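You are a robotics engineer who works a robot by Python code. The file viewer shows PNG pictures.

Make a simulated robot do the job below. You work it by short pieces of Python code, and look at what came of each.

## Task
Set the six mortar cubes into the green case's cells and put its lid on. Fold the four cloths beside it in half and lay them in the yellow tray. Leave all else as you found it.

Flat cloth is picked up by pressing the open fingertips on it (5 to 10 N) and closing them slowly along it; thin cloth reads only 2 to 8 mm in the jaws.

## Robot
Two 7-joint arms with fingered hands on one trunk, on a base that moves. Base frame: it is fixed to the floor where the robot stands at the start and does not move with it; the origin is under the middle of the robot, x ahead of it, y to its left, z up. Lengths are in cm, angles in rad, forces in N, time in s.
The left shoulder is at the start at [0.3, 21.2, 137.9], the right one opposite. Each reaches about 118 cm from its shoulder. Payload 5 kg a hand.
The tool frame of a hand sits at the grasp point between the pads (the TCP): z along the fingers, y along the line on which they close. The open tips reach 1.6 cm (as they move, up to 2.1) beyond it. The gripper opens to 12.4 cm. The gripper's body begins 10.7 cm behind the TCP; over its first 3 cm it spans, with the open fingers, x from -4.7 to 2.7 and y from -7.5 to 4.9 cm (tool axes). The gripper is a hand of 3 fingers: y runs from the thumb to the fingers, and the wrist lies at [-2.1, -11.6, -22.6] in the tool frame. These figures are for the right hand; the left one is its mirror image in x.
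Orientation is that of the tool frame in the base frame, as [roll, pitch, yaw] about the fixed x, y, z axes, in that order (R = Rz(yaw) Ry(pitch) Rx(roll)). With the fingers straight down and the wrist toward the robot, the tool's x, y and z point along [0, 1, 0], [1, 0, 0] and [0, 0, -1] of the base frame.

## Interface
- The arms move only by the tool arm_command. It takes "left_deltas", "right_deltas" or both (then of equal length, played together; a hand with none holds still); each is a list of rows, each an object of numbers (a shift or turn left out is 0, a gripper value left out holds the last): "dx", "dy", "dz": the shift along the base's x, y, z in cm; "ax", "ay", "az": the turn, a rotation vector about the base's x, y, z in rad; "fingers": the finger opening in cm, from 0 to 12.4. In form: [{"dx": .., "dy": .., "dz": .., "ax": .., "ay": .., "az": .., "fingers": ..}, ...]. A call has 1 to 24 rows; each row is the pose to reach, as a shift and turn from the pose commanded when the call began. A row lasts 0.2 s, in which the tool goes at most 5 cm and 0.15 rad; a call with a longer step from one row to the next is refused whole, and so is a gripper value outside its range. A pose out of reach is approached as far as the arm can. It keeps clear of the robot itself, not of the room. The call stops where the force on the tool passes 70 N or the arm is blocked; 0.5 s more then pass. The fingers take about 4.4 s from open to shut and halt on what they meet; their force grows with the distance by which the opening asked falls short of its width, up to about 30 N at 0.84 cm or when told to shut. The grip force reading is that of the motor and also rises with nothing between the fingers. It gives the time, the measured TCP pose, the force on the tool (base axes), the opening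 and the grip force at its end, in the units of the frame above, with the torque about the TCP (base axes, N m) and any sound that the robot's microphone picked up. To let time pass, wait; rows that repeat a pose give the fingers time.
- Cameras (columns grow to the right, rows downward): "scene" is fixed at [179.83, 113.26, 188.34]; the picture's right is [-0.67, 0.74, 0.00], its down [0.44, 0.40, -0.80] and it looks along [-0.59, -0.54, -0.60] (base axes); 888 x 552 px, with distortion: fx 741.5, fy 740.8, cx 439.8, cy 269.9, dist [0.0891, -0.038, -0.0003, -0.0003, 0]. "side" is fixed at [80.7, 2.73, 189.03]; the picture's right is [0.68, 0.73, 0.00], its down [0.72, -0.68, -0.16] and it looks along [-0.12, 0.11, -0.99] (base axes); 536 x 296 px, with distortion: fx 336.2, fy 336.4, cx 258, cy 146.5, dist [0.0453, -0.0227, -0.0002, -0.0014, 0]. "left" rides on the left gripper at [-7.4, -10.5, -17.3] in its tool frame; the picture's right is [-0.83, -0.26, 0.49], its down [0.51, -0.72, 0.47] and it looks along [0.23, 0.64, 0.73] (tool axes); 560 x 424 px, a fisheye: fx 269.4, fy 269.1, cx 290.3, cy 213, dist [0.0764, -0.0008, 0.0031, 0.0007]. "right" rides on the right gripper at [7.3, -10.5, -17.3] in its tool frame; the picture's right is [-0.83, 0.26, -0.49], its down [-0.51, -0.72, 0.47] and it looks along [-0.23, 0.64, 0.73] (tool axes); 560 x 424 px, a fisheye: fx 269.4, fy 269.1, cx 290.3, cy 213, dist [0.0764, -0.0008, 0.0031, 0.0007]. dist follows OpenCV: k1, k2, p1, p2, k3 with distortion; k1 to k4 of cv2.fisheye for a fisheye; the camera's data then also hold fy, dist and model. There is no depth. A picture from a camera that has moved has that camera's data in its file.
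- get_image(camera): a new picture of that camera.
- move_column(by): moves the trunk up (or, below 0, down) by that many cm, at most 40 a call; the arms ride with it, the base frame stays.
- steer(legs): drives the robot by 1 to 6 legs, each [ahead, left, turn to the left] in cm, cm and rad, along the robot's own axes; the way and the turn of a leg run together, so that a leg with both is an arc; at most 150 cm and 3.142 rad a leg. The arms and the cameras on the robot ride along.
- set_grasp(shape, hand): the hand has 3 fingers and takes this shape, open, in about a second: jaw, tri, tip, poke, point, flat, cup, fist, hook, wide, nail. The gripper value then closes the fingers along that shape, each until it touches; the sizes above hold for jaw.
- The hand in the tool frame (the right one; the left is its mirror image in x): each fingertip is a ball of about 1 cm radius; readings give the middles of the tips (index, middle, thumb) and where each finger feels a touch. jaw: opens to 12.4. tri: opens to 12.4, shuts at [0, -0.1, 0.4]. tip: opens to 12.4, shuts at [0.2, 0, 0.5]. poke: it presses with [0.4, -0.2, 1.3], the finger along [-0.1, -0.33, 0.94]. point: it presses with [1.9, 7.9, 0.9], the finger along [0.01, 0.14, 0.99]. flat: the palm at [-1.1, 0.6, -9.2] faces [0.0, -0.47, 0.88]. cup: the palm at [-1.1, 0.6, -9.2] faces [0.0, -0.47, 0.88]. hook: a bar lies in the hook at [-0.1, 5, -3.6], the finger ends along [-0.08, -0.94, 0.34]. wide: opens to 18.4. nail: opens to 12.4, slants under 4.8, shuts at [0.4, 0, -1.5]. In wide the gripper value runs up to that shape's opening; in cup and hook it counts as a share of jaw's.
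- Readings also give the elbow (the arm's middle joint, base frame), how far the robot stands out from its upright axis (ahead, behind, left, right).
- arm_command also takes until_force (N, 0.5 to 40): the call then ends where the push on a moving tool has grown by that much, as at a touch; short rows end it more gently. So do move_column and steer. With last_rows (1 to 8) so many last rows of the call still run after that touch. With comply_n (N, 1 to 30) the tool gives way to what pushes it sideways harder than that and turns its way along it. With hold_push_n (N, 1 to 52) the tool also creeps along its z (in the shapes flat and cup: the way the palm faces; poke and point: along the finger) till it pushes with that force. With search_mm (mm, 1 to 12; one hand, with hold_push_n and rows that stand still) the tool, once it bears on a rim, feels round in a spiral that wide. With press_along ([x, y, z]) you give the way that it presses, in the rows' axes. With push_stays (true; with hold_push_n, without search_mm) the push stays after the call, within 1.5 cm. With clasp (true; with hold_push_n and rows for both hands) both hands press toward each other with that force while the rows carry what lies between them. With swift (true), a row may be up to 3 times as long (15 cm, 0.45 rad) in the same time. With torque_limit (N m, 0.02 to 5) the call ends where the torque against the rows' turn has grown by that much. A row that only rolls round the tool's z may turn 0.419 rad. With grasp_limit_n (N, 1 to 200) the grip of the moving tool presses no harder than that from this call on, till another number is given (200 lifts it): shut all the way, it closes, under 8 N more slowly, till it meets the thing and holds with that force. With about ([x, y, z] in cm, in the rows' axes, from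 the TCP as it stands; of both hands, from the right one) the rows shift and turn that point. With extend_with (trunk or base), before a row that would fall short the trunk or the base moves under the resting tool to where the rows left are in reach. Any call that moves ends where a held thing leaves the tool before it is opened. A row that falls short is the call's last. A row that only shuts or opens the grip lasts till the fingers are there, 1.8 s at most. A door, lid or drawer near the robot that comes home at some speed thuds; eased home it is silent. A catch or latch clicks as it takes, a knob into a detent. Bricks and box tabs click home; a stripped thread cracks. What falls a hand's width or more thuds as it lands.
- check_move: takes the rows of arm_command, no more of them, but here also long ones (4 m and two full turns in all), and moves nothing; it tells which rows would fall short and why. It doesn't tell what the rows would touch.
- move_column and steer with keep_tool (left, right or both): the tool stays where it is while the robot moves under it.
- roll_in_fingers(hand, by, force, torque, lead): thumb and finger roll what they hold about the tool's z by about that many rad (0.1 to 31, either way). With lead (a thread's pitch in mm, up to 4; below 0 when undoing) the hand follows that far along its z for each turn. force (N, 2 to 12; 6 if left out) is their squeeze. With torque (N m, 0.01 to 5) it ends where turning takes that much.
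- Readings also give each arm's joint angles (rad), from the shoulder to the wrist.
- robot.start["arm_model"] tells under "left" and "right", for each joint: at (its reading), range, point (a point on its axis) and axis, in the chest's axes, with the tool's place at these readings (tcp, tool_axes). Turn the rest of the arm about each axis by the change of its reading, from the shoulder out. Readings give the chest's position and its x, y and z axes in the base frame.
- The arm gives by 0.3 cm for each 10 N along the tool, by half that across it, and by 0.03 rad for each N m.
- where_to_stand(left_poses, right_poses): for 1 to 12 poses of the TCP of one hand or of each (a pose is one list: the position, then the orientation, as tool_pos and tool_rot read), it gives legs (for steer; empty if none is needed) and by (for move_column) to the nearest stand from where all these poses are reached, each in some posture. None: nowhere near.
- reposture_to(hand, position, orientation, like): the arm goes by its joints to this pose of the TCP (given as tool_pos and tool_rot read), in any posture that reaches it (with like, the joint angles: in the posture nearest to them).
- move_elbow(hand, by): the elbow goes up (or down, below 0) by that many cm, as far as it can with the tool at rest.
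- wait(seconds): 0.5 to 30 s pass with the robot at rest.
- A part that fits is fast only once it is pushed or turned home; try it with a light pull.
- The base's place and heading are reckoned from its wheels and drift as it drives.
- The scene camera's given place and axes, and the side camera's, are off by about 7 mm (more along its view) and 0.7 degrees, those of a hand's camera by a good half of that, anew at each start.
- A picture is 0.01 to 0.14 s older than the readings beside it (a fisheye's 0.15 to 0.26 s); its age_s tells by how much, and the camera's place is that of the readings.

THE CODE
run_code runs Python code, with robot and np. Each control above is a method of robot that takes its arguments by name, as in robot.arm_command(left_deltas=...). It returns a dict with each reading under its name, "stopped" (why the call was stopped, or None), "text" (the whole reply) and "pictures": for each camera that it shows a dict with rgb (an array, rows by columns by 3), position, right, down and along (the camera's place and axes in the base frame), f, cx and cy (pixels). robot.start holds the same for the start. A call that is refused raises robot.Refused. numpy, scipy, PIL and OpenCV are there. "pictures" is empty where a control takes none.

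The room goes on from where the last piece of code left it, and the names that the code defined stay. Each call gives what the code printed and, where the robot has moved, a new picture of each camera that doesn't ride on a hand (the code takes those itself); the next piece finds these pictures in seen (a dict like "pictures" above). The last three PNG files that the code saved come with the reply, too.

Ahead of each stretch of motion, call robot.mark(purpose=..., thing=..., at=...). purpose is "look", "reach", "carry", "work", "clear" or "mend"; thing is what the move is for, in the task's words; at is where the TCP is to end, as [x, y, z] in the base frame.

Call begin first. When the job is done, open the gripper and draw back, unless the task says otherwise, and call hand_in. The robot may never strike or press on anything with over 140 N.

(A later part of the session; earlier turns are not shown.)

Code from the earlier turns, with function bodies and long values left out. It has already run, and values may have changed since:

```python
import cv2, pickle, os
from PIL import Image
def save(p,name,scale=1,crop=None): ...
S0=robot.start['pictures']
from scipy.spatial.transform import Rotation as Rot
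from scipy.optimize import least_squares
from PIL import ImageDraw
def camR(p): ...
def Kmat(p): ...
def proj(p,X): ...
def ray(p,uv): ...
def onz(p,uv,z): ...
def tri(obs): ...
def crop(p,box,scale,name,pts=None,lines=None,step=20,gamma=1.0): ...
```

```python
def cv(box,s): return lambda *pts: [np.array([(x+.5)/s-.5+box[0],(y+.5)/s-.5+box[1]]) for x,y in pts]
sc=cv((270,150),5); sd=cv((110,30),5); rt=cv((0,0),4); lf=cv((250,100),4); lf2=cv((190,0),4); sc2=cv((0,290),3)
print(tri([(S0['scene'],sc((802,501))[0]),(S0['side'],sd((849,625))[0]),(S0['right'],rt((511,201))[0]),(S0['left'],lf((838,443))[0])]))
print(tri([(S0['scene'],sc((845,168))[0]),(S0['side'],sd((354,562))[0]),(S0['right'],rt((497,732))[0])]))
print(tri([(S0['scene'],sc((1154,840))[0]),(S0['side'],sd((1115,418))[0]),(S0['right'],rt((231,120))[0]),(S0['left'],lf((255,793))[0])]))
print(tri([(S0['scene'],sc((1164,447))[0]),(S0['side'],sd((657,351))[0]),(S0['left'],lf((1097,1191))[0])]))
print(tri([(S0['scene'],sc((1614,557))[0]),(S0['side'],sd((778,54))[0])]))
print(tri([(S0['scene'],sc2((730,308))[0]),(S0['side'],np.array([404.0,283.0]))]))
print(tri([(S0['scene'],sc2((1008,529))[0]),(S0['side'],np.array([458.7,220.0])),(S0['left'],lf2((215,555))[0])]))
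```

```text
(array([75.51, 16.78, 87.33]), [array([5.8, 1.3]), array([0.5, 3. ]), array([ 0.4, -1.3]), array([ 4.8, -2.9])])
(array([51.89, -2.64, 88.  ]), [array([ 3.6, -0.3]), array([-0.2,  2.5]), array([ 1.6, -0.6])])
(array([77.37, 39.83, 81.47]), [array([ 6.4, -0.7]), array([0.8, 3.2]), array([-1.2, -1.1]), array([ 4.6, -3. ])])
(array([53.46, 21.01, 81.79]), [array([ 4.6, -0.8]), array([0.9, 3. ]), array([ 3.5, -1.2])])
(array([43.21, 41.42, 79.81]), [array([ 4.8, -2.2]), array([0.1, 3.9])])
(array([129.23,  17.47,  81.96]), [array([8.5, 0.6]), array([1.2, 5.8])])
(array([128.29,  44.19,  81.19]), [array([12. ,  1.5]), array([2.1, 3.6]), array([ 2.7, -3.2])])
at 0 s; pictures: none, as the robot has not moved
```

```python
def adj(p,d):
    # d: 3 shift (camera axes), 3 rotation (camera axes)
    q=dict(p); M=camR(p); q['position']=p['position']+np.array(d[:3])@M
    M2=Rot.from_rotvec(d[3:6]).as_matrix().T@M
    q['right'],q['down'],q['along']=M2; return q
def R2(a): return np.array([[np.cos(a),-np.sin(a)],[np.sin(a),np.cos(a)]])
def rect(cx,cy,a,lx,ly,z):
    c=np.array([[-1,-1],[-1,1],[1,1],[1,-1]])*[lx/2,ly/2]@R2(a).T+[cx,cy]
    return np.c_[c,np.full(4,z)]
cubeobs={
1:dict(side=sd((324,668),(383,711),(335,778),(272,729)),right=rt((744,689),(859,742),(815,845),(692,789)),scene=sc((652,154),(725,180),(671,218),(598,192))),
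2:dict(side=sd((219,802),(292,820),(263,903),(190,876)),right=rt((951,779),(1067,796),(1079,904),(952,897)),scene=sc((490,115),(571,124),(541,170),(455,162))),
3:dict(side=sd((376,861),(458,855),(464,936),(384,946)),right=rt((901,578),(993,566),(1041,651),(948,667)),scene=sc((409,226),(502,220),(511,270),(415,277))),
4:dict(side=sd((479,979),(559,987),(547,1075),(465,1065)),right=rt((1008,478),(1090,486),(1118,560),(1029,553)),scene=sc((271,279),(367,285),(350,340),(251,334))),
5:dict(side=sd((724,1109),(807,1103),(816,1190),(731,1199)),right=rt((1010,307),(1070,308),(1111,363),(1046,361)),scene=sc((87,457),(195,451),(198,511),(90,518)),left=lf2((1160,255),(1265,245),(1284,305),(1177,314))),
6:dict(side=sd((1287,538),(1344,593),(1289,646),(1232,592)),scene=sc((892,870),(980,923),(902,984),(812,930)),left=lf((168,370),(199,450),(107,508)))}
P0=dict(zt=80.5,cs=5.0,case_x=63.5,case_y=7,case_a=0,case_lx=24,case_ly=18,case_h=7,lid_x=65,lid_y=30.5,lid_a=0,lid_lx=24,lid_ly=18,lid_h=1,
 h_lx=6,h_ly=1.6,h_h=3.3,tx0=43,ty1=41.5,ty0=-25,ta=0.03)
for k,o in cubeobs.items():
    c=onz(S0['side'],o['side'],85.5); m=c.mean(0); e=c[1]-c[0]
    P0[f'c{k}x'],P0[f'c{k}y'],P0[f'c{k}a']=m[0],m[1],(np.arctan2(e[1],e[0])+np.pi/4)%(np.pi/2)-np.pi/4
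free={'or1':[(('scene'),sc2((730,308))[0]),('side',np.array([404.3,283.2]))],
 'or2':[('scene',sc2((1008,529))[0]),('side',np.array([458.7,220.0])),('left',lf2((215,555))[0])],
 'or3':[('scene',sc2((258,634))[0]),('left',lf2((381,227))[0])],
 'bl1':[('scene',sc2((431,90))[0]),('left',lf2((892,103))[0]),('right',rt((1241,270))[0])],
 'bl3':[('scene',sc2((179,581))[0]),('left',lf2((438,186))[0]),('right',rt((1090,56))[0])],
 'rd1':[('scene',sc2((71,653))[0]),('left',lf2((413,175))[0]),('right',rt((1102,46))[0])],
 'wh1':[('scene',sc2((152,714))[0]),('left',lf2((362,216))[0])],
 'tc1':[('scene',sc((1614,557))[0]),('side',sd((778,54))[0])],
 'tc0':[('scene',sc((577,93))[0]),('right',np.array([260.5,314.5]))]}
for k,o in free.items():
    X=tri([(S0[c],uv) for c,uv in o])[0]; P0[k+'x'],P0[k+'y']=X[:2]
cams=['scene','side','left','right']
for c in cams:
    for i in range(6): P0[f'{c}{i}']=0.
for k in ['tx0','ty1','ty0','ta']: P0.pop(k)
names=list(P0)
def model(P):
    M={}
    M['caseT']=rect(P['case_x'],P['case_y'],P['case_a'],P['case_lx'],P['case_ly'],P['zt']+P['case_h'])
    M['caseB']=rect(P['case_x'],P['case_y'],P['case_a'],P['case_lx'],P['case_ly'],P['zt'])
    M['lid']=rect(P['lid_x'],P['lid_y'],P['lid_a'],P['lid_lx'],P['lid_ly'],P['zt']+P['lid_h'])
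    M['h']=rect(P['lid_x'],P['lid_y'],P['lid_a'],P['h_lx'],P['h_ly'],P['zt']+P['h_h'])
    for k in range(1,7):
        M[f'c{k}']=rect(P[f'c{k}x'],P[f'c{k}y'],P[f'c{k}a'],P['cs'],P['cs'],P['zt']+P['cs'])
        M[f'c{k}B']=rect(P[f'c{k}x'],P[f'c{k}y'],P[f'c{k}a'],P['cs'],P['cs'],P['zt'])
    for k in free: M[k]=np.array([[P[k+'x'],P[k+'y'],P['zt']+(0 if k[0]=='t' else 0.2)]])
    return M
OBS=[]
def add(m,c,uvs):
    for uv in uvs: OBS.append([m,c,uv,None])
add('caseT','scene',sc((845,168),(802,501),(525,364))); add('caseT','side',sd((354,562),(549,355),(849,625),(654,841)))
add('caseT','right',rt((497,732),(88,497),(511,201),(821,362))); add('caseT','left',lf((838,443),(1205,143)))
add('caseB','right',rt((498,832),(130,622))); add('caseB','scene',sc((800,612),(527,470))); add('caseB','left',lf((838,535)))
add('lid','scene',sc((1164,447),(1459,586),(1154,840),(848,677))); add('lid','side',sd((657,351),(838,168),(1115,418),(936,609)))
add('lid','left',lf((1097,1191),(255,793),(659,541))); add('lid','right',rt((231,120)))
add('h','left',lf((541,892),(587,866),(703,1068),(650,1096))); add('h','scene',sc((1194,544),(1219,555),(1129,625),(1103,613)))
add('h','right',rt((200,188),(220,197),(110,261),(91,250)))
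for k,o in cubeobs.items():
    for c,uvs in o.items(): add(f'c{k}',c,uvs)
add('c6B','scene',sc((899,1066),(811,1010),(977,1003))); add('c3B','scene',sc((420,355),(516,347))); add('c4B','scene',sc((255,411),(354,416)))
add('c1B','right',rt((790,901))); add('c2B','right',rt((1030,957))); add('c3B','right',rt((918,728))); add('c5B','left',lf2((1280,389)))
for k,o in free.items():
    for c,uv in o: add(k,c,[uv])
def camsP(P): return {c:adj(S0[c],[P[f'{c}{i}'] for i in range(6)]) for c in cams}
def assoc(P):
    M=model(P);C=camsP(P)
    for o in OBS:
        d=np.linalg.norm(proj(C[o[1]],M[o[0]])-o[2],axis=1); o[3]=int(d.argmin())
def res(x):
    P=dict(zip(names,x));M=model(P);C=camsP(P);r=[]
    for m,c,uv,i in OBS: r+=list((proj(C[c],M[m][i])[0]-uv)/0.5)
    for c in cams:
        sp,sr=(0.45,0.008) if c in('scene','side') else (0.35,0.006)
        r+=[P[f'{c}{i}']/(sp*(1.5 if i==2 and c in('scene','side') else 1) if i<3 else sr) for i in range(6)]
    return np.array(r)
P=dict(P0)
for it in range(4):
    assoc(P); s=least_squares(res,[P[n] for n in names],loss='soft_l1',f_scale=2); P=dict(zip(names,s.x))
print({k:round(float(v),3) for k,v in P.items()})
r=res(s.x)[:2*len(OBS)].reshape(-1,2)*.5
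print(np.sqrt((r**2).mean()))
for o,e in zip(OBS,r):
    if np.abs(e).max()>1: print(o,e)
cov=np.linalg.inv(s.jac.T@s.jac); print({n:round(float(np.sqrt(cov[i,i])),2) for i,n in enumerate(names[:18])})
```

```text
{'zt': 80.204, 'cs': 4.853, 'case_x': 63.695, 'case_y': 7.661, 'case_a': 0.074, 'case_lx': 24.993, 'case_ly': 17.615, 'case_h': 6.793, 'lid_x': 65.347, 'lid_y': 31.027, 'lid_a': 0.059, 'lid_lx': 25.079, 'lid_ly': 17.602, 'lid_h': 1.052, 'h_lx': 6.91, 'h_ly': 1.596, 'h_h': 3.785, 'c1x': 57.782, 'c1y': -9.876, 'c1a': 0.158, 'c2x': 60.202, 'c2y': -18.854, 'c2a': 0.488, 'c3x': 69.753, 'c3y': -12.761, 'c3a': -0.652, 'c4x': 79.099, 'c4y': -13.726, 'c4a': 0.684, 'c5x': 94.701, 'c5y': -7.381, 'c5a': -0.647, 'c6x': 92.594, 'c6y': 38.985, 'c6a': 0.018, 'or1x': 129.175, 'or1y': 18.546, 'or2x': 128.18, 'or2y': 44.713, 'or3x': 160.75, 'or3y': 20.466, 'bl1x': 131.229, 'bl1y': -14.139, 'bl3x': 162.017, 'bl3y': 13.97, 'rd1x': 167.946, 'rd1y': 14.498, 'wh1x': 166.725, 'wh1y': 21.177, 'tc1x': 43.387, 'tc1y': 42.222, 'tc0x': 47.737, 'tc0y': -27.217, 'scene0': 0.18, 'scene1': 0.474, 'scene2': 0.772, 'scene3': -0.002, 'scene4': 0.01, 'scene5': -0.029, 'side0': 0.453, 'side1': 0.407, 'side2': 0.314, 'side3': -0.002, 'side4': 0.001, 'side5': 0.0, 'left0': -0.166, 'left1': 0.058, 'left2': 0.225, 'left3': 0.001, 'left4': 0.01, 'left5': 0.006, 'right0': 0.564, 'right1': 0.207, 'right2': -0.941, 'right3': -0.004, 'right4': -0.006, 'right5': -0.002}
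0.40028475956364745
['caseB', 'scene', array([375. , 243.6]), 3] [0.24 1.38]
['c2', 'side', array([168. , 193.6]), 2] [0.17 1.42]
['c2', 'right', array([237.62, 223.88]), 1] [ 1.47 -0.9 ]
['c2', 'scene', array([360.6, 182. ]), 3] [ 0.4  -1.19]
['c6', 'scene', array([432. , 335.6]), 3] [ 0.33 -1.02]
['c6B', 'scene', array([465. , 350.2]), 1] [-0.57  1.13]
['c3B', 'right', array([229.12, 181.62]), 0] [-1.33  0.92]
['tc0', 'scene', array([385. , 168.2]), 0] [-0.39 -1.02]
{'zt': 0.32, 'cs': 0.03, 'case_x': 0.26, 'case_y': 0.26, 'case_a': 0.0, 'case_lx': 0.12, 'case_ly': 0.09, 'case_h': 0.06, 'lid_x': 0.25, 'lid_y': 0.26, 'lid_a': 0.0, 'lid_lx': 0.13, 'lid_ly': 0.1, 'lid_h': 0.08, 'h_lx': 0.06, 'h_ly': 0.05, 'h_h': 0.08, 'c1x': 0.28}
at 0 s; pictures: none, as the robot has not moved
```

```python
C0=camsP(P)
def ortho(p,x0,x1,y0,y1,z,ppc,name=None,frame=None,step=5,gamma=1,polys=None):
    # picture: right = +x, up = +y
    xs=np.arange(x0,x1,1/ppc); ys=np.arange(y1,y0,-1/ppc); X,Y=np.meshgrid(xs,ys)
    Q=np.c_[X.ravel(),Y.ravel()]
    if frame is not None: Q=Q@R2(frame[2]).T+frame[:2]
    W=np.c_[Q,np.full(len(Q),z)]
    uv=proj(p,W).astype(np.float32); uv[((W-p['position'])@p['along'])<0]=-10
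    im=cv2.remap(np.ascontiguousarray(p['rgb']),uv[:,0].reshape(X.shape),uv[:,1].reshape(X.shape),cv2.INTER_CUBIC)
    if gamma!=1: im=(255*(im/255.)**gamma).astype(np.uint8)
    raw=im.copy()
    I=Image.fromarray(im);D=ImageDraw.Draw(I)
    if step:
        for x in np.arange(np.ceil(x0/step)*step,x1,step):
            D.text(((x-x0)*ppc+2,2),f'{x:g}',fill=(0,255,255))
            for y in np.arange(np.ceil(y0/step)*step,y1,step):
                u,v=(x-x0)*ppc,(y1-y)*ppc; D.line([u-2,v,u+2,v],fill=(0,255,255));D.line([u,v-2,u,v+2],fill=(0,255,255))
        for y in np.arange(np.ceil(y0/step)*step,y1,step): D.text((2,(y1-y)*ppc-5),f'{y:g}',fill=(0,255,255))
    if polys:
        for pl in polys:
            pl=list(pl)+[pl[0]]; D.line([((q[0]-x0)*ppc,(y1-q[1])*ppc) for q in pl],fill=(255,0,255))
    if name: I.save(name)
    return np.array(I) if step or polys else raw
# divider height by triangulating crossing corners
for nm,o in dict(a=[(C0['right'],rt((441,569))[0]),(C0['side'],sd((540,561))[0])]).items(): print(tri(o))
fr=np.array([P['case_x'],P['case_y'],P['case_a']])
for z in (82.7,):
    ims=[ortho(C0[c],-14,14,-10,10,z,25,frame=fr,step=2) for c in cams]
    Image.fromarray(np.vstack([np.hstack(ims[:2]),np.hstack(ims[2:])])).save('a.png')
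ims=[ortho(C0[c],35,215,-35,60,80.3,8,step=10) for c in ('scene','left')]
Image.fromarray(np.vstack(ims)).save('b.png')
```

```text
(array([58.82,  6.3 , 82.63]), [array([-0.8, -0.2]), array([-0.1,  0.4])])
at 0 s; pictures: a.png, b.png
```

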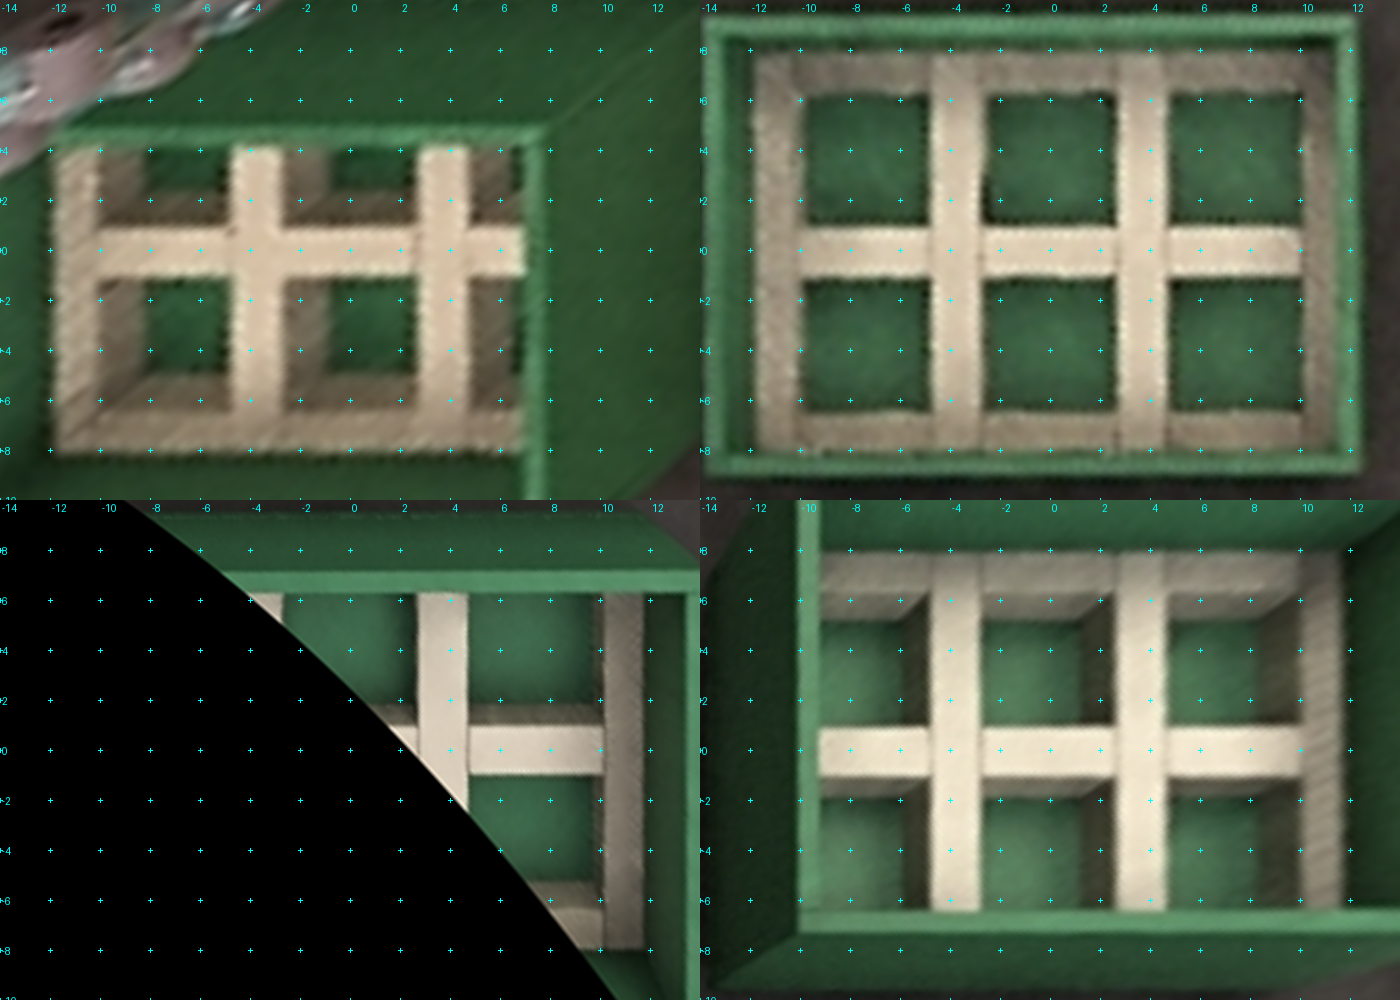

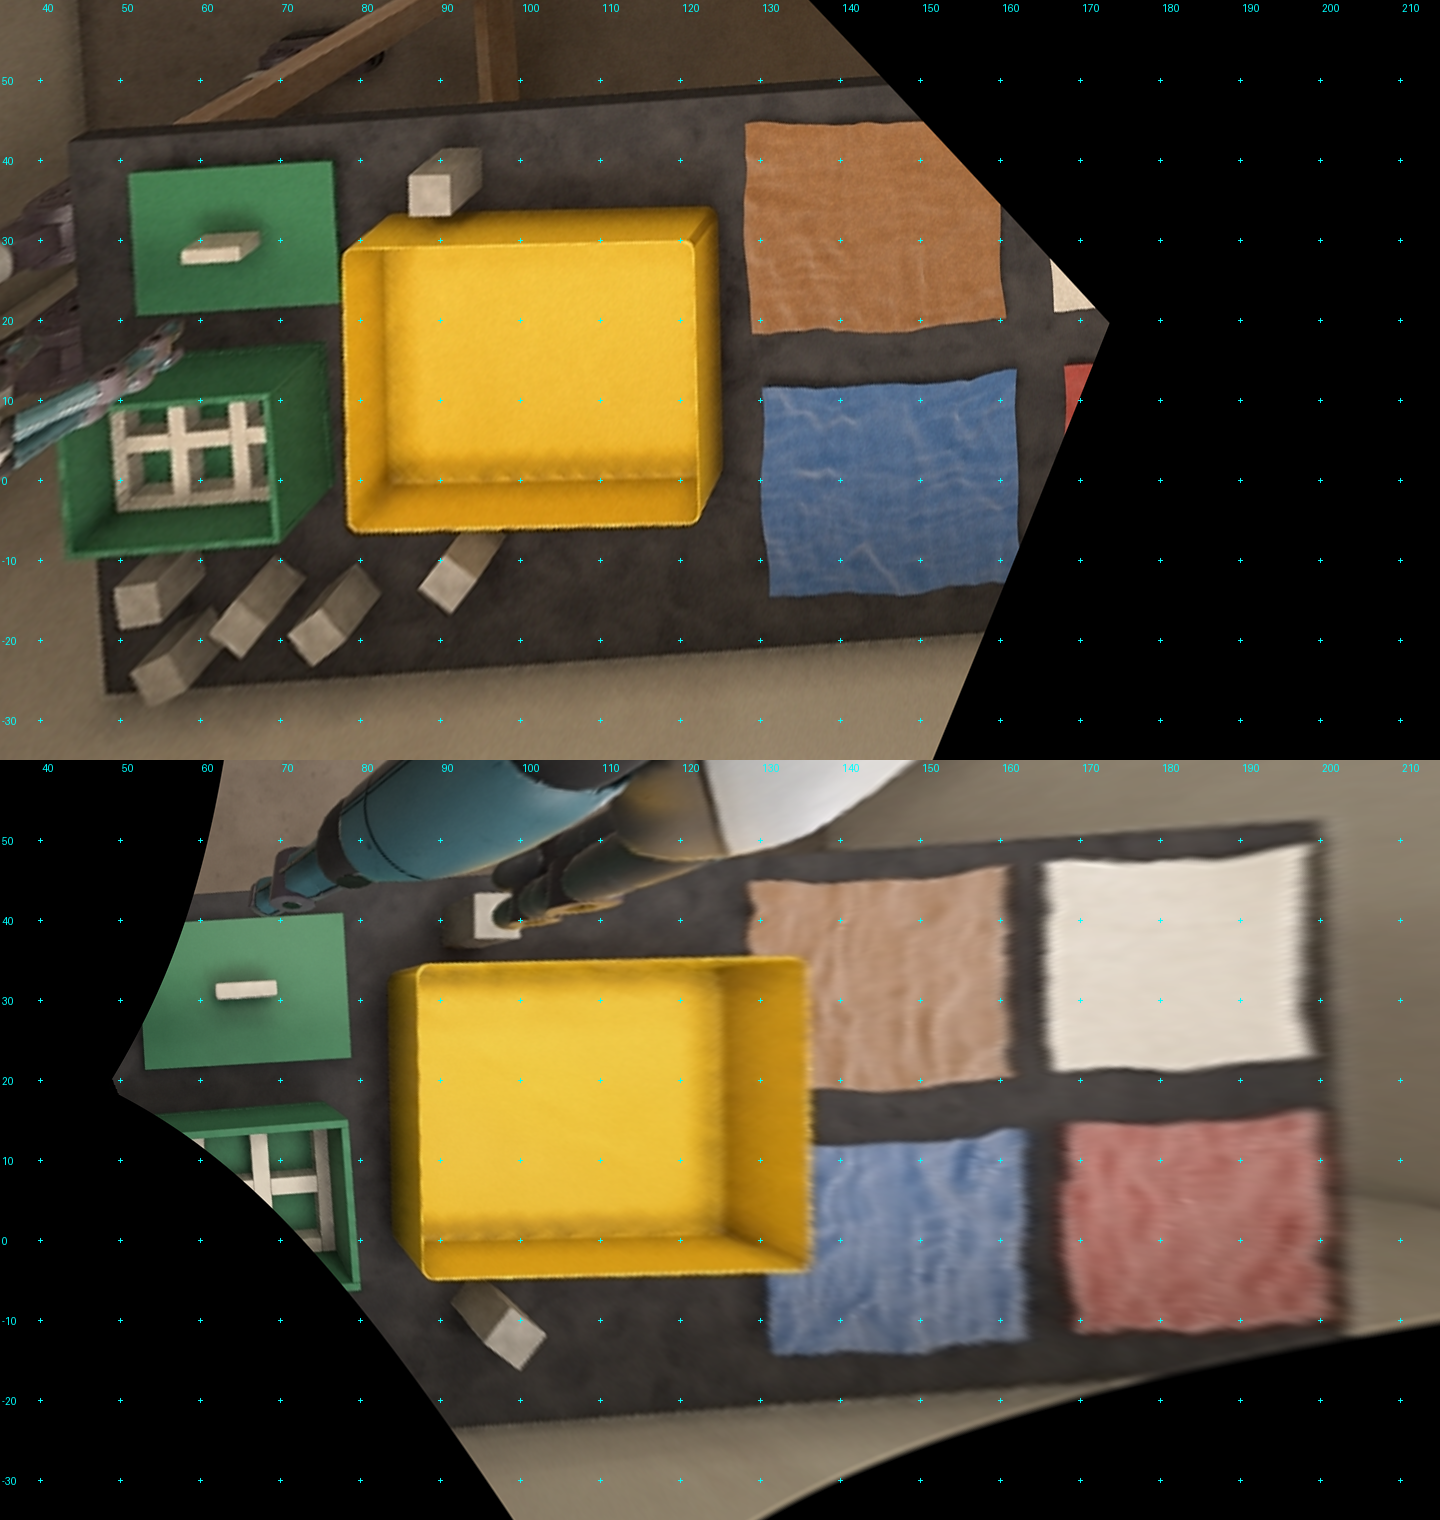

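```python
print('wall foot (side)',onz(C0['side'],[(60,84),(100,123),(141,163)],0))
print('wall foot (right)',onz(C0['right'],[(157,421),(172,372),(187,333)],0))
print('back wall foot (side)',onz(C0['side'],[(90,43),(110,26),(133,5)],0))
print('back wall foot (scene)',onz(C0['scene'],[(596,268),(700,317),(800,363),(880,399)],0))
print('far wall foot (left)',onz(C0['left'],[(200,135),(226,132)],0))
crop(S0['scene'],(0,0,888,552),1.8,'a.png',step=50,gamma=.8)
crop(S0['left'],(0,0,330,260),4,'b.png',gamma=.8)
ortho(C0['left'],-50,330,-60,260,0,3.5,'c.png',step=20)
```

```text
wall foot (side) [[-45.81 -34.09   0.  ]
 [-12.44 -32.11   0.  ]
 [ 20.88 -30.08   0.  ]]
wall foot (right) [[ 16.13 -30.62   0.  ]
 [ 35.86 -28.44   0.  ]
 [ 52.74 -27.46   0.  ]]
back wall foot (side) [[-53.85  -5.72   0.  ]
 [-54.25   9.69   0.  ]
 [-55.38  28.38   0.  ]]
back wall foot (scene) [[-54.74  -6.63   0.  ]
 [-56.31  39.99   0.  ]
 [-58.07  77.67   0.  ]
 [-59.66 103.84   0.  ]]
far wall foot (left) [[333.01 130.58   0.  ]
 [299.31  96.87   0.  ]]
at 0 s; pictures: a.png, b.png, c.png
```

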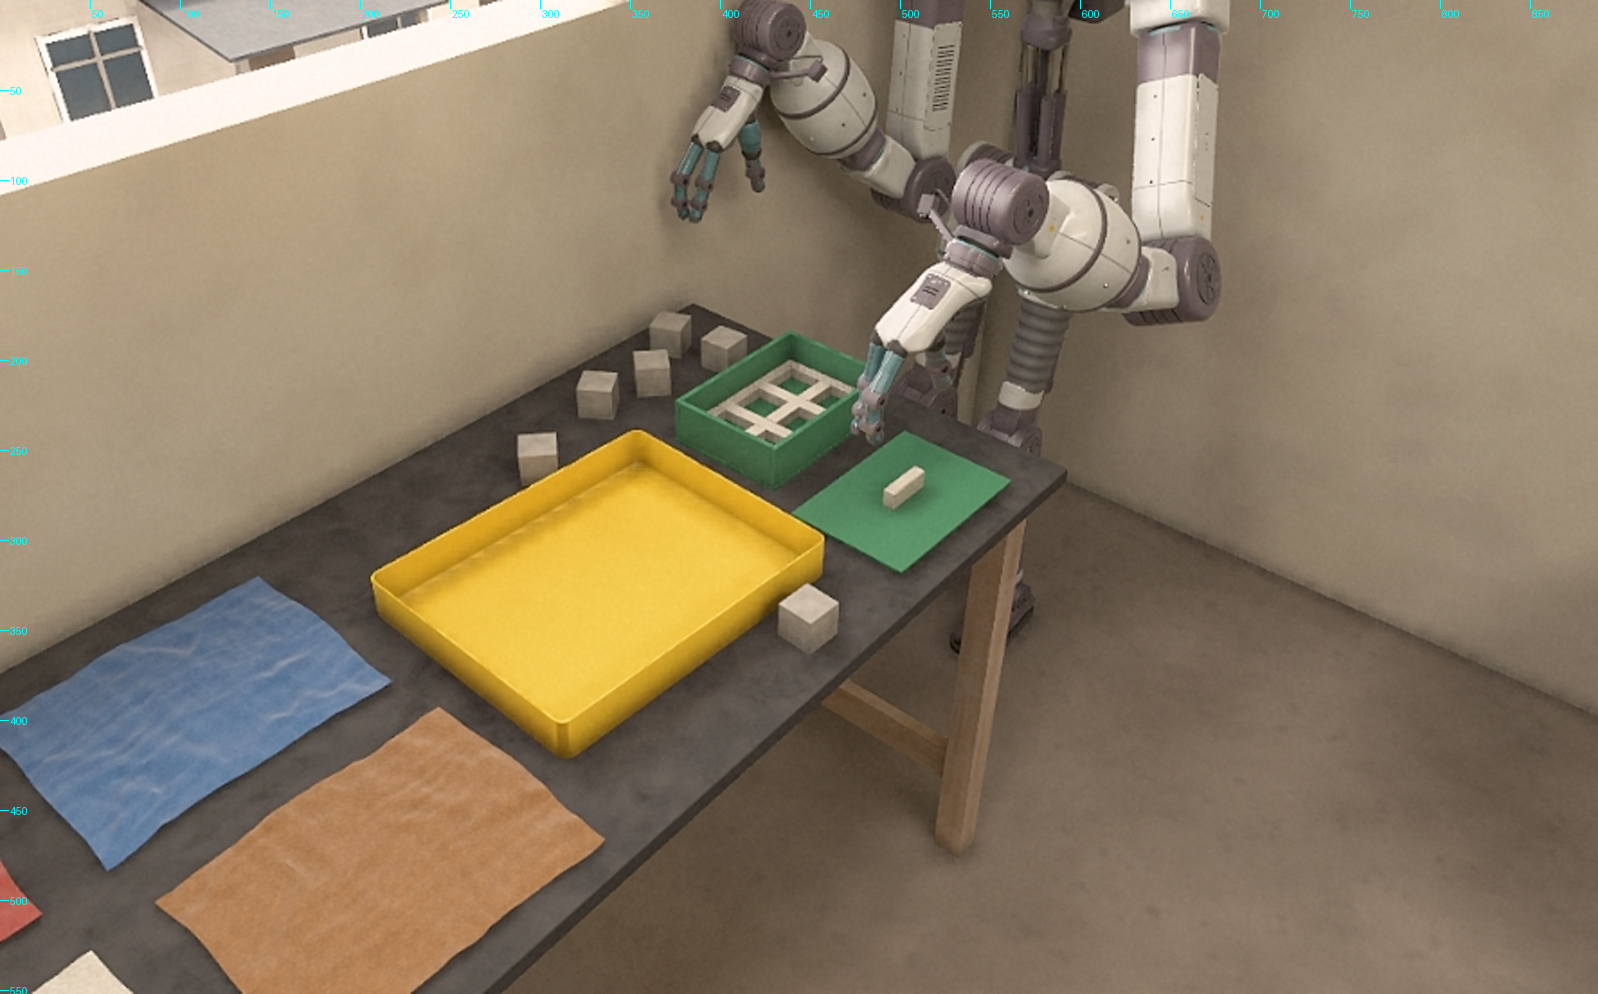

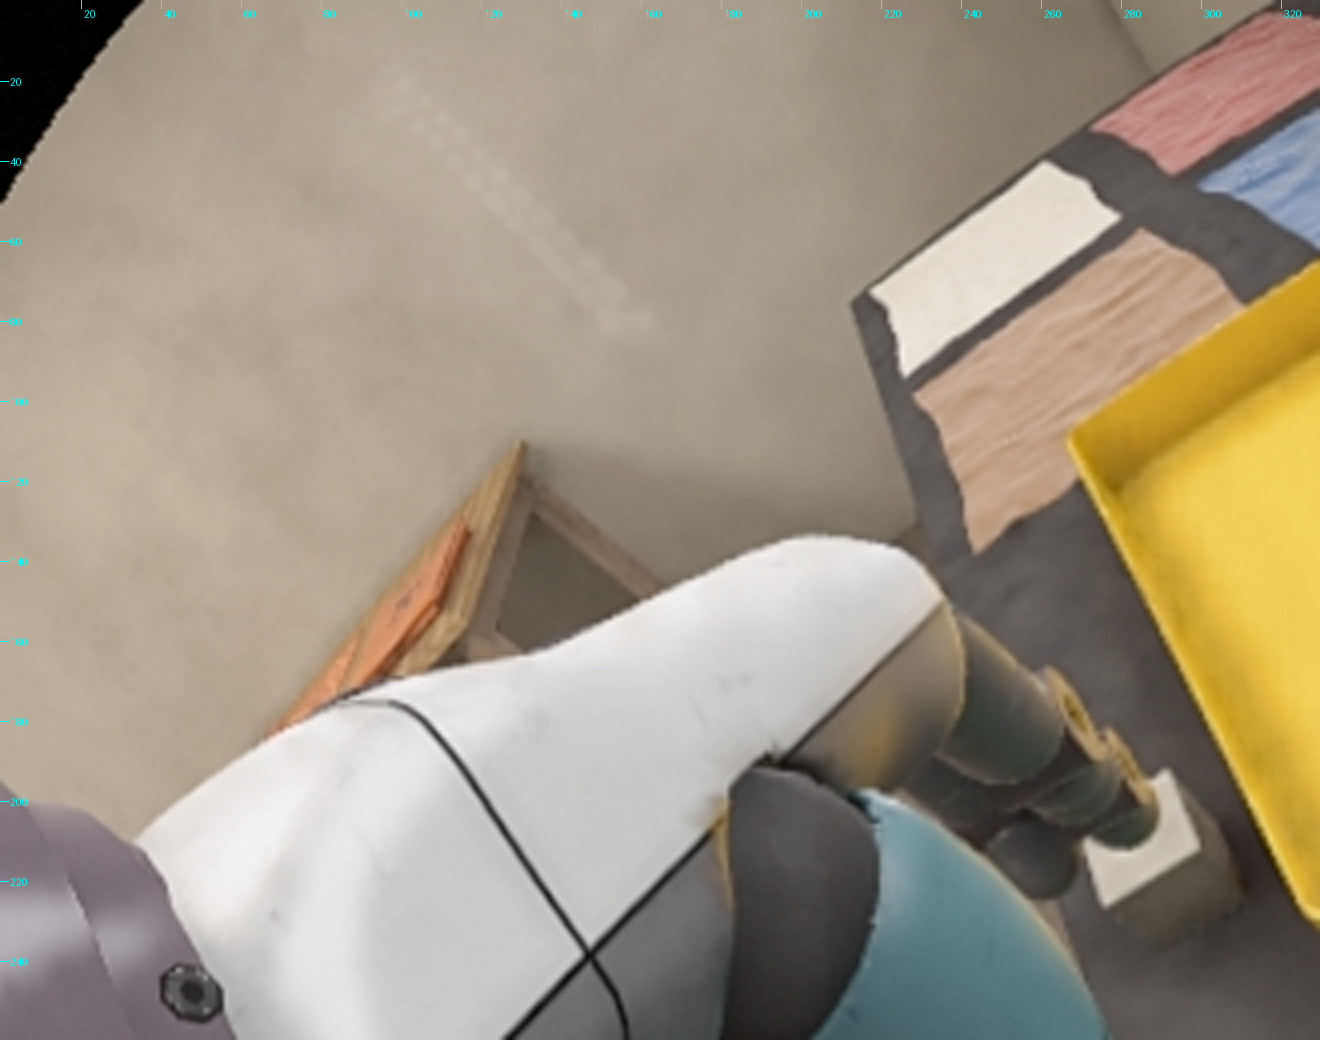

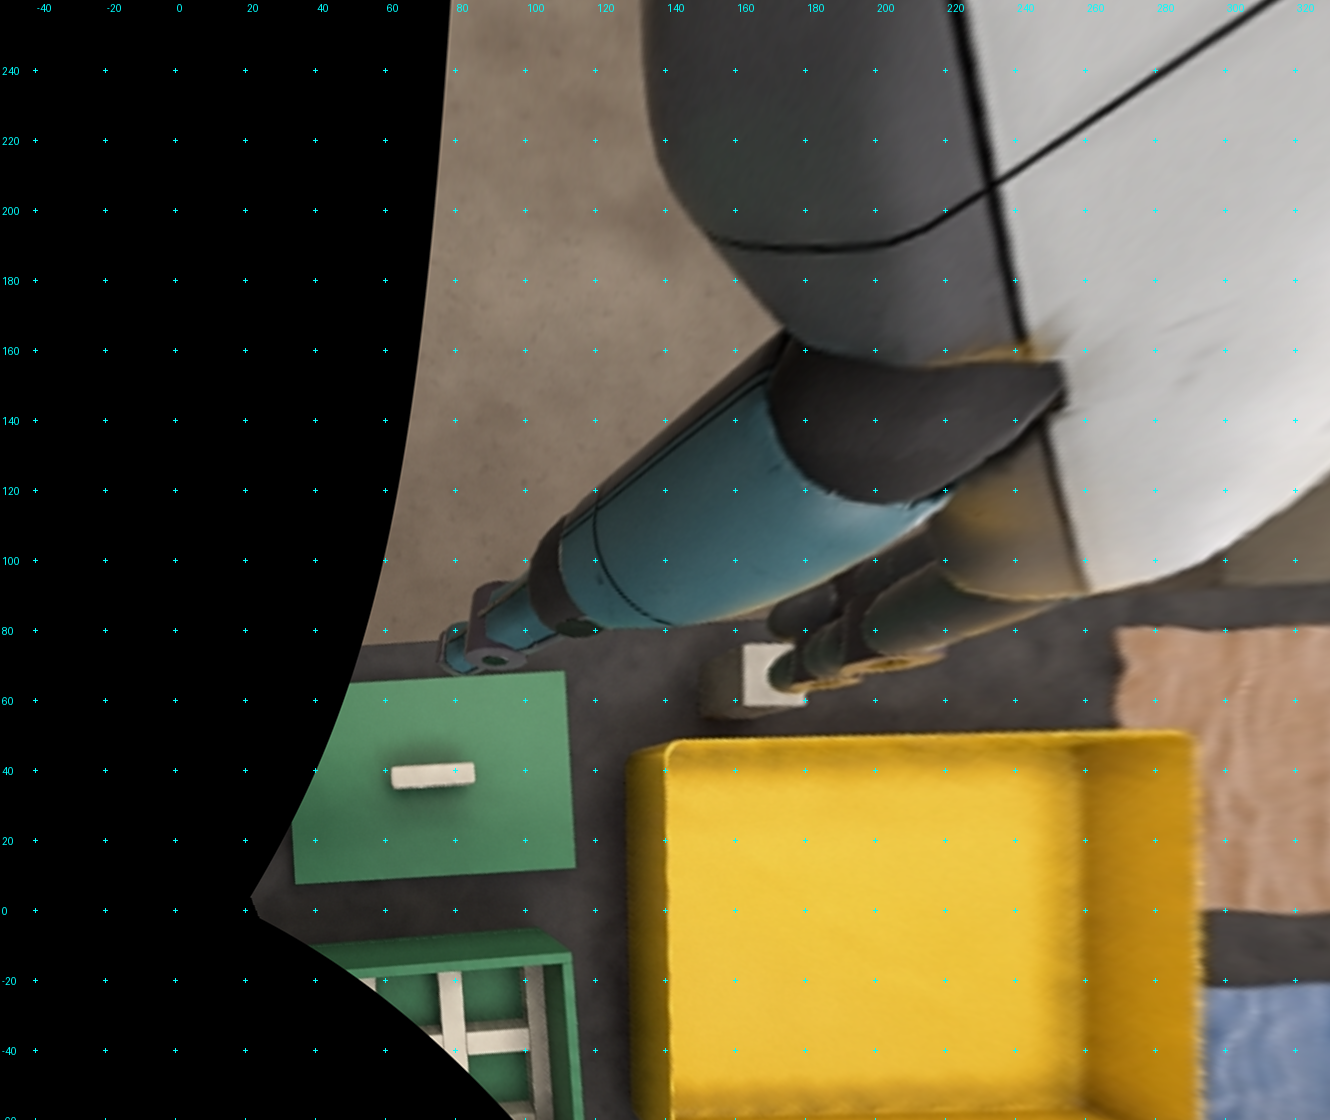

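```python
import time
from scipy.ndimage import map_coordinates, gaussian_filter
# ---------- boxes and edges
def T(pos,rv=(0,0,0)):
    M=np.eye(4); M[:3,:3]=Rot.from_rotvec(rv).as_matrix(); M[:3,3]=pos; return M
def tf(M,X): return np.atleast_2d(X)@M[:3,:3].T+M[:3,3]
def box_edges(lo,hi,which='tvb'):
    x0,y0,z0=lo;x1,y1,z1=hi;c=[(x0,y0),(x1,y0),(x1,y1),(x0,y1)];E=[]
    for i in range(4):
        a,b=c[i],c[(i+1)%4]
        if 't' in which:E.append(((*a,z1),(*b,z1)))
        if 'b' in which:E.append(((*a,z0),(*b,z0)))
        if 'v' in which:E.append(((*a,z0),(*a,z1)))
    return E
G=dict(lx=25.0,ly=17.6,h=6.8,w=.8,dz=2.5,cell=5.4,pitch=7.4,cs=5.0,lid_h=1.05,hx=7,hy=1.6,hh=3.8)
def geom(kind,G):
    if kind=='case':
        a,b,h,w=G['lx']/2,G['ly']/2,G['h'],G['w']
        E=box_edges((-a,-b,0),(a,b,h),'t')+box_edges((-a+w,-b+w,0),(a-w,b-w,h),'t')
        for i in(-1,0,1):
            for j in(-.5,.5):
                c=G['cell']/2;E+=box_edges((i*G['pitch']-c,j*G['pitch']-c,0),(i*G['pitch']+c,j*G['pitch']+c,G['dz']),'t')
        E+=box_edges((-a+w,-b+w,0),(a-w,b-w,G['dz']),'t')
        B=[((-a,-b,0),(a,-b+w,h)),((-a,b-w,0),(a,b,h)),((-a,-b,0),(-a+w,b,h)),((a-w,-b,0),(a,b,h))]
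        return E,B
    if kind=='cube':
        c=G['cs']/2;return box_edges((-c,-c,-c),(c,c,c),'tv'),[((-c,-c,-c),(c,c,c))]
    if kind=='cubeall':
        c=G['cs']/2;return box_edges((-c,-c,-c),(c,c,c),'tvb'),[((-c,-c,-c),(c,c,c))]
    if kind=='lid':
        a,b=G['lx']/2,G['ly']/2
        return box_edges((-a,-b,0),(a,b,G['lid_h']),'t')+box_edges((-G['hx']/2,-G['hy']/2,1),(G['hx']/2,G['hy']/2,G['hh']),'t'),[((-G['hx']/2,-G['hy']/2,1),(G['hx']/2,G['hy']/2,G['hh'])),((-a,-b,G['lid_h']-.4),(a,b,G['lid_h']))]
def samples(E,n=None,ds=.7):
    out=[]
    for k,(a,b) in enumerate(E):
        m=max(2,int(np.linalg.norm(np.subtract(a,b))/ds))
        for t in np.linspace(.12 if m<10 else .04,.88 if m<10 else .96,m): out.append((k,t))
    return np.array([o[0] for o in out]),np.array([o[1] for o in out])
def epts(E,k,t):
    E=np.array(E,float); return E[k,0]+(E[k,1]-E[k,0])*t[:,None],E[k,1]-E[k,0]
def visible(cam,X,occ):
    v=np.ones(len(X),bool)
    for M,B in occ:
        Mi=np.linalg.inv(M);o=tf(Mi,X);e=tf(Mi,cam)[0];d=e-o;d[np.abs(d)<1e-9]=1e-9
        for lo,hi in B:
            t0=(np.array(lo)+.04-o)/d;t1=(np.array(hi)-.04-o)/d
            tn=np.minimum(t0,t1).max(1);tx=np.maximum(t0,t1).min(1)
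            v&=~((tn<tx)&(tx>0)&(tn<1))
    return v
def find_edges(p,X,Dir,rng,mask=None,thr=5):
    if '_g' not in p: p['_g']=[gaussian_filter(p['rgb'][:,:,c].astype(float),.6) for c in range(3)]
    uv=proj(p,X);t=proj(p,X+Dir*1e-3)-uv;t/=np.linalg.norm(t,axis=1)[:,None]+1e-12;n=np.c_[-t[:,1],t[:,0]]
    s=np.arange(-rng-.75,rng+.76,.25)
    prof=0
    for o in(-1,0,1):
        Q=uv[:,None]+n[:,None]*s[None,:,None]+t[:,None]*o
        prof=prof+np.stack([map_coordinates(g,[Q[...,1],Q[...,0]],order=1,mode='nearest') for g in p['_g']],-1)/3
    g=np.linalg.norm(prof[:,4:]-prof[:,:-4],axis=2);ss=s[2:-2]
    loc=np.zeros_like(g,bool);loc[:,1:-1]=(g[:,1:-1]>=g[:,:-2])&(g[:,1:-1]>=g[:,2:])
    i=(g*loc*np.exp(-(ss/(rng*1.2))**2)).argmax(1);ar=np.arange(len(i));ok=loc[ar,i]&(g[ar,i]>thr)
    off=np.zeros(len(i))
    for j in np.where(ok)[0]:
        a,b=max(0,i[j]-4),min(len(ss),i[j]+5);w=np.maximum(g[j,a:b]-.7*g[j,i[j]],0);off[j]=(w*ss[a:b]).sum()/w.sum()
    H,W=p['rgb'].shape[:2]
    ok&=(uv[:,0]>4)&(uv[:,0]<W-5)&(uv[:,1]>4)&(uv[:,1]<H-5)&((X-p['position'])@p['along']>0)
    if p['model']=='fisheye': ok&=np.hypot(uv[:,0]-p['cx'],uv[:,1]-p['cy'])<318
    if mask is not None: ok&=~mask[np.clip(uv[:,1].astype(int),0,H-1),np.clip(uv[:,0].astype(int),0,W-1)]
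    return uv+n*off[:,None],n,ok
def polymask(p,polys):
    m=np.zeros(p['rgb'].shape[:2],np.uint8)
    for pl in polys: cv2.fillPoly(m,[np.array(pl,np.int32)],1)
    return m>0
def efit(build,x0,sig,rngs=(3,2,1.5),masks={},noise=.6,verbose=True):
    """build(x)-> (cams{name:pic}, objs[(kind,M,use_in or None)], G); x0,sig dicts"""
    nm=list(x0);xp=np.array([x0[n] for n in nm],float);sg=np.array([sig[n] for n in nm],float);x=xp.copy()
    for rng in rngs:
        Cs,Ob,Gx=build(dict(zip(nm,x)));items=[]
        for cn,p in Cs.items():
            occ=[(M,geom(k,Gx)[1]) for k,M,u in Ob if u is None or cn in u]
            for oi,(k,M,u) in enumerate(Ob):
                if u is not None and cn not in u: continue
                E,_=geom(k,Gx);ki,ti=samples(E);X,D=epts(E,ki,ti);X=tf(M,X);D=D@M[:3,:3].T
                v=visible(p['position'],X,occ)
                q,n,ok=find_edges(p,X,D,rng,masks.get(cn));ok&=v
                if ok.sum(): items.append((cn,oi,ki[ok],ti[ok],q[ok],n[ok]))
        def f(xx,parts=False):
            Cs,Ob,Gx=build(dict(zip(nm,xx)));r=[];gc={}
            for cn,oi,ki,ti,q,n in items:
                k,M,u=Ob[oi]
                if k not in gc: gc[k]=np.array(geom(k,Gx)[0],float)
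                X=tf(M,epts(gc[k],ki,ti)[0]);r.append(((proj(Cs[cn],X)-q)*n).sum(1))
            if parts: return r
            r=np.concatenate(r)/noise;r=np.sign(r)*np.sqrt(np.log1p(r*r))
            return np.r_[r,(xx-xp)/sg]
        s=least_squares(f,x,x_scale=sg,max_nfev=15);x=s.x
    if verbose:
        st={}
        for it,r in zip(items,f(x,True)): st.setdefault(it[0],[]).append(r)
        print('fit',{k:(len(np.concatenate(v)),round(float(np.median(np.abs(np.concatenate(v)))),2)) for k,v in st.items()})
    return dict(zip(nm,x))
def wire(p,Ob,Gx):
    occ=[(M,geom(k,Gx)[1]) for k,M,u in Ob];pts=[]
    for k,M,u in Ob:
        E,_=geom(k,Gx);ki,ti=samples(E);X=tf(M,epts(E,ki,ti)[0]);v=visible(p['position'],X,occ)&((X-p['position'])@p['along']>0);pts+=list(proj(p,X[v]))
    return pts
for p in S0.values(): p['_g']=[gaussian_filter(p['rgb'][:,:,c].astype(float),.6) for c in range(3)]
x0={k:P[k] for k in P if k[:4] in('case','lid_') and k[-2:] in('_x','_y','_a') or k=='zt' or (k[0]=='c' and k[1].isdigit()) or k[:-1] in cams}
sig={k:(.3 if k[-1] in 'xy' or k=='zt' else .05) for k in x0}
for c in cams:
    for i in range(6): sig[f'{c}{i}']=.2 if i<3 else .003
for k,v in G.items(): x0['g'+k]=v; sig['g'+k]=.2
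sig['glx']=.05
def build0(x):
    Gx={k:x['g'+k] for k in G}
    Ob=[('case',T((x['case_x'],x['case_y'],x['zt']),(0,0,x['case_a'])),None),('lid',T((x['lid_x'],x['lid_y'],x['zt']),(0,0,x['lid_a'])),None)]
    Ob+=[('cube',T((x[f'c{k}x'],x[f'c{k}y'],x['zt']+Gx['cs']/2),(0,0,x[f'c{k}a'])),None) for k in range(1,7)]
    return camsP(x),Ob,Gx
t0=time.time()
X0=efit(build0,x0,sig,rngs=(2,1.5),masks={'scene':polymask(S0['scene'],[[(470,180),(500,180),(495,250),(470,250)]]),'left':polymask(S0['left'],[[(0,0),(220,140),(290,190),(292,212),(270,230),(340,360),(330,380),(0,424)]])})
print(time.time()-t0,{k:round(float(v),3) for k,v in X0.items()})
Cs,Ob,Gx=build0(X0)
crop(Cs['right'],(0,20,300,250),4,'a.png',pts=wire(Cs['right'],Ob,Gx))
```

```text
fit {'scene': (745, 0.09), 'side': (917, 0.12), 'left': (345, 0.1), 'right': (747, 0.12)}
1.8822429180145264 {'zt': 80.141, 'case_x': 63.716, 'case_y': 7.672, 'case_a': 0.075, 'lid_x': 65.386, 'lid_y': 31.072, 'lid_a': 0.057, 'c1x': 57.822, 'c1y': -9.839, 'c1a': 0.164, 'c2x': 60.321, 'c2y': -18.85, 'c2a': 0.48, 'c3x': 69.781, 'c3y': -12.721, 'c3a': -0.652, 'c4x': 79.135, 'c4y': -13.702, 'c4a': 0.677, 'c5x': 94.78, 'c5y': -7.395, 'c5a': -0.65, 'c6x': 92.661, 'c6y': 39.02, 'c6a': 0.007, 'scene0': 0.225, 'scene1': 0.328, 'scene2': 1.028, 'scene3': -0.003, 'scene4': 0.009, 'scene5': -0.027, 'side0': 0.451, 'side1': 0.457, 'side2': 0.222, 'side3': -0.002, 'side4': 0.002, 'side5': 0.001, 'left0': -0.251, 'left1': 0.175, 'left2': 0.274, 'left3': 0.004, 'left4': 0.012, 'left5': 0.004, 'right0': 0.6, 'right1': 0.17, 'right2': -0.935, 'right3': -0.004, 'right4': -0.007, 'right5': -0.001, 'glx': 25.089, 'gly': 17.622, 'gh': 6.921, 'gw': 0.78, 'gdz': 2.523, 'gcell': 5.438, 'gpitch': 7.418, 'gcs': 4.913, 'glid_h': 1.17, 'ghx': 6.84, 'ghy': 1.74, 'ghh':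 3.864}
at 0 s; pictures: a.png
```

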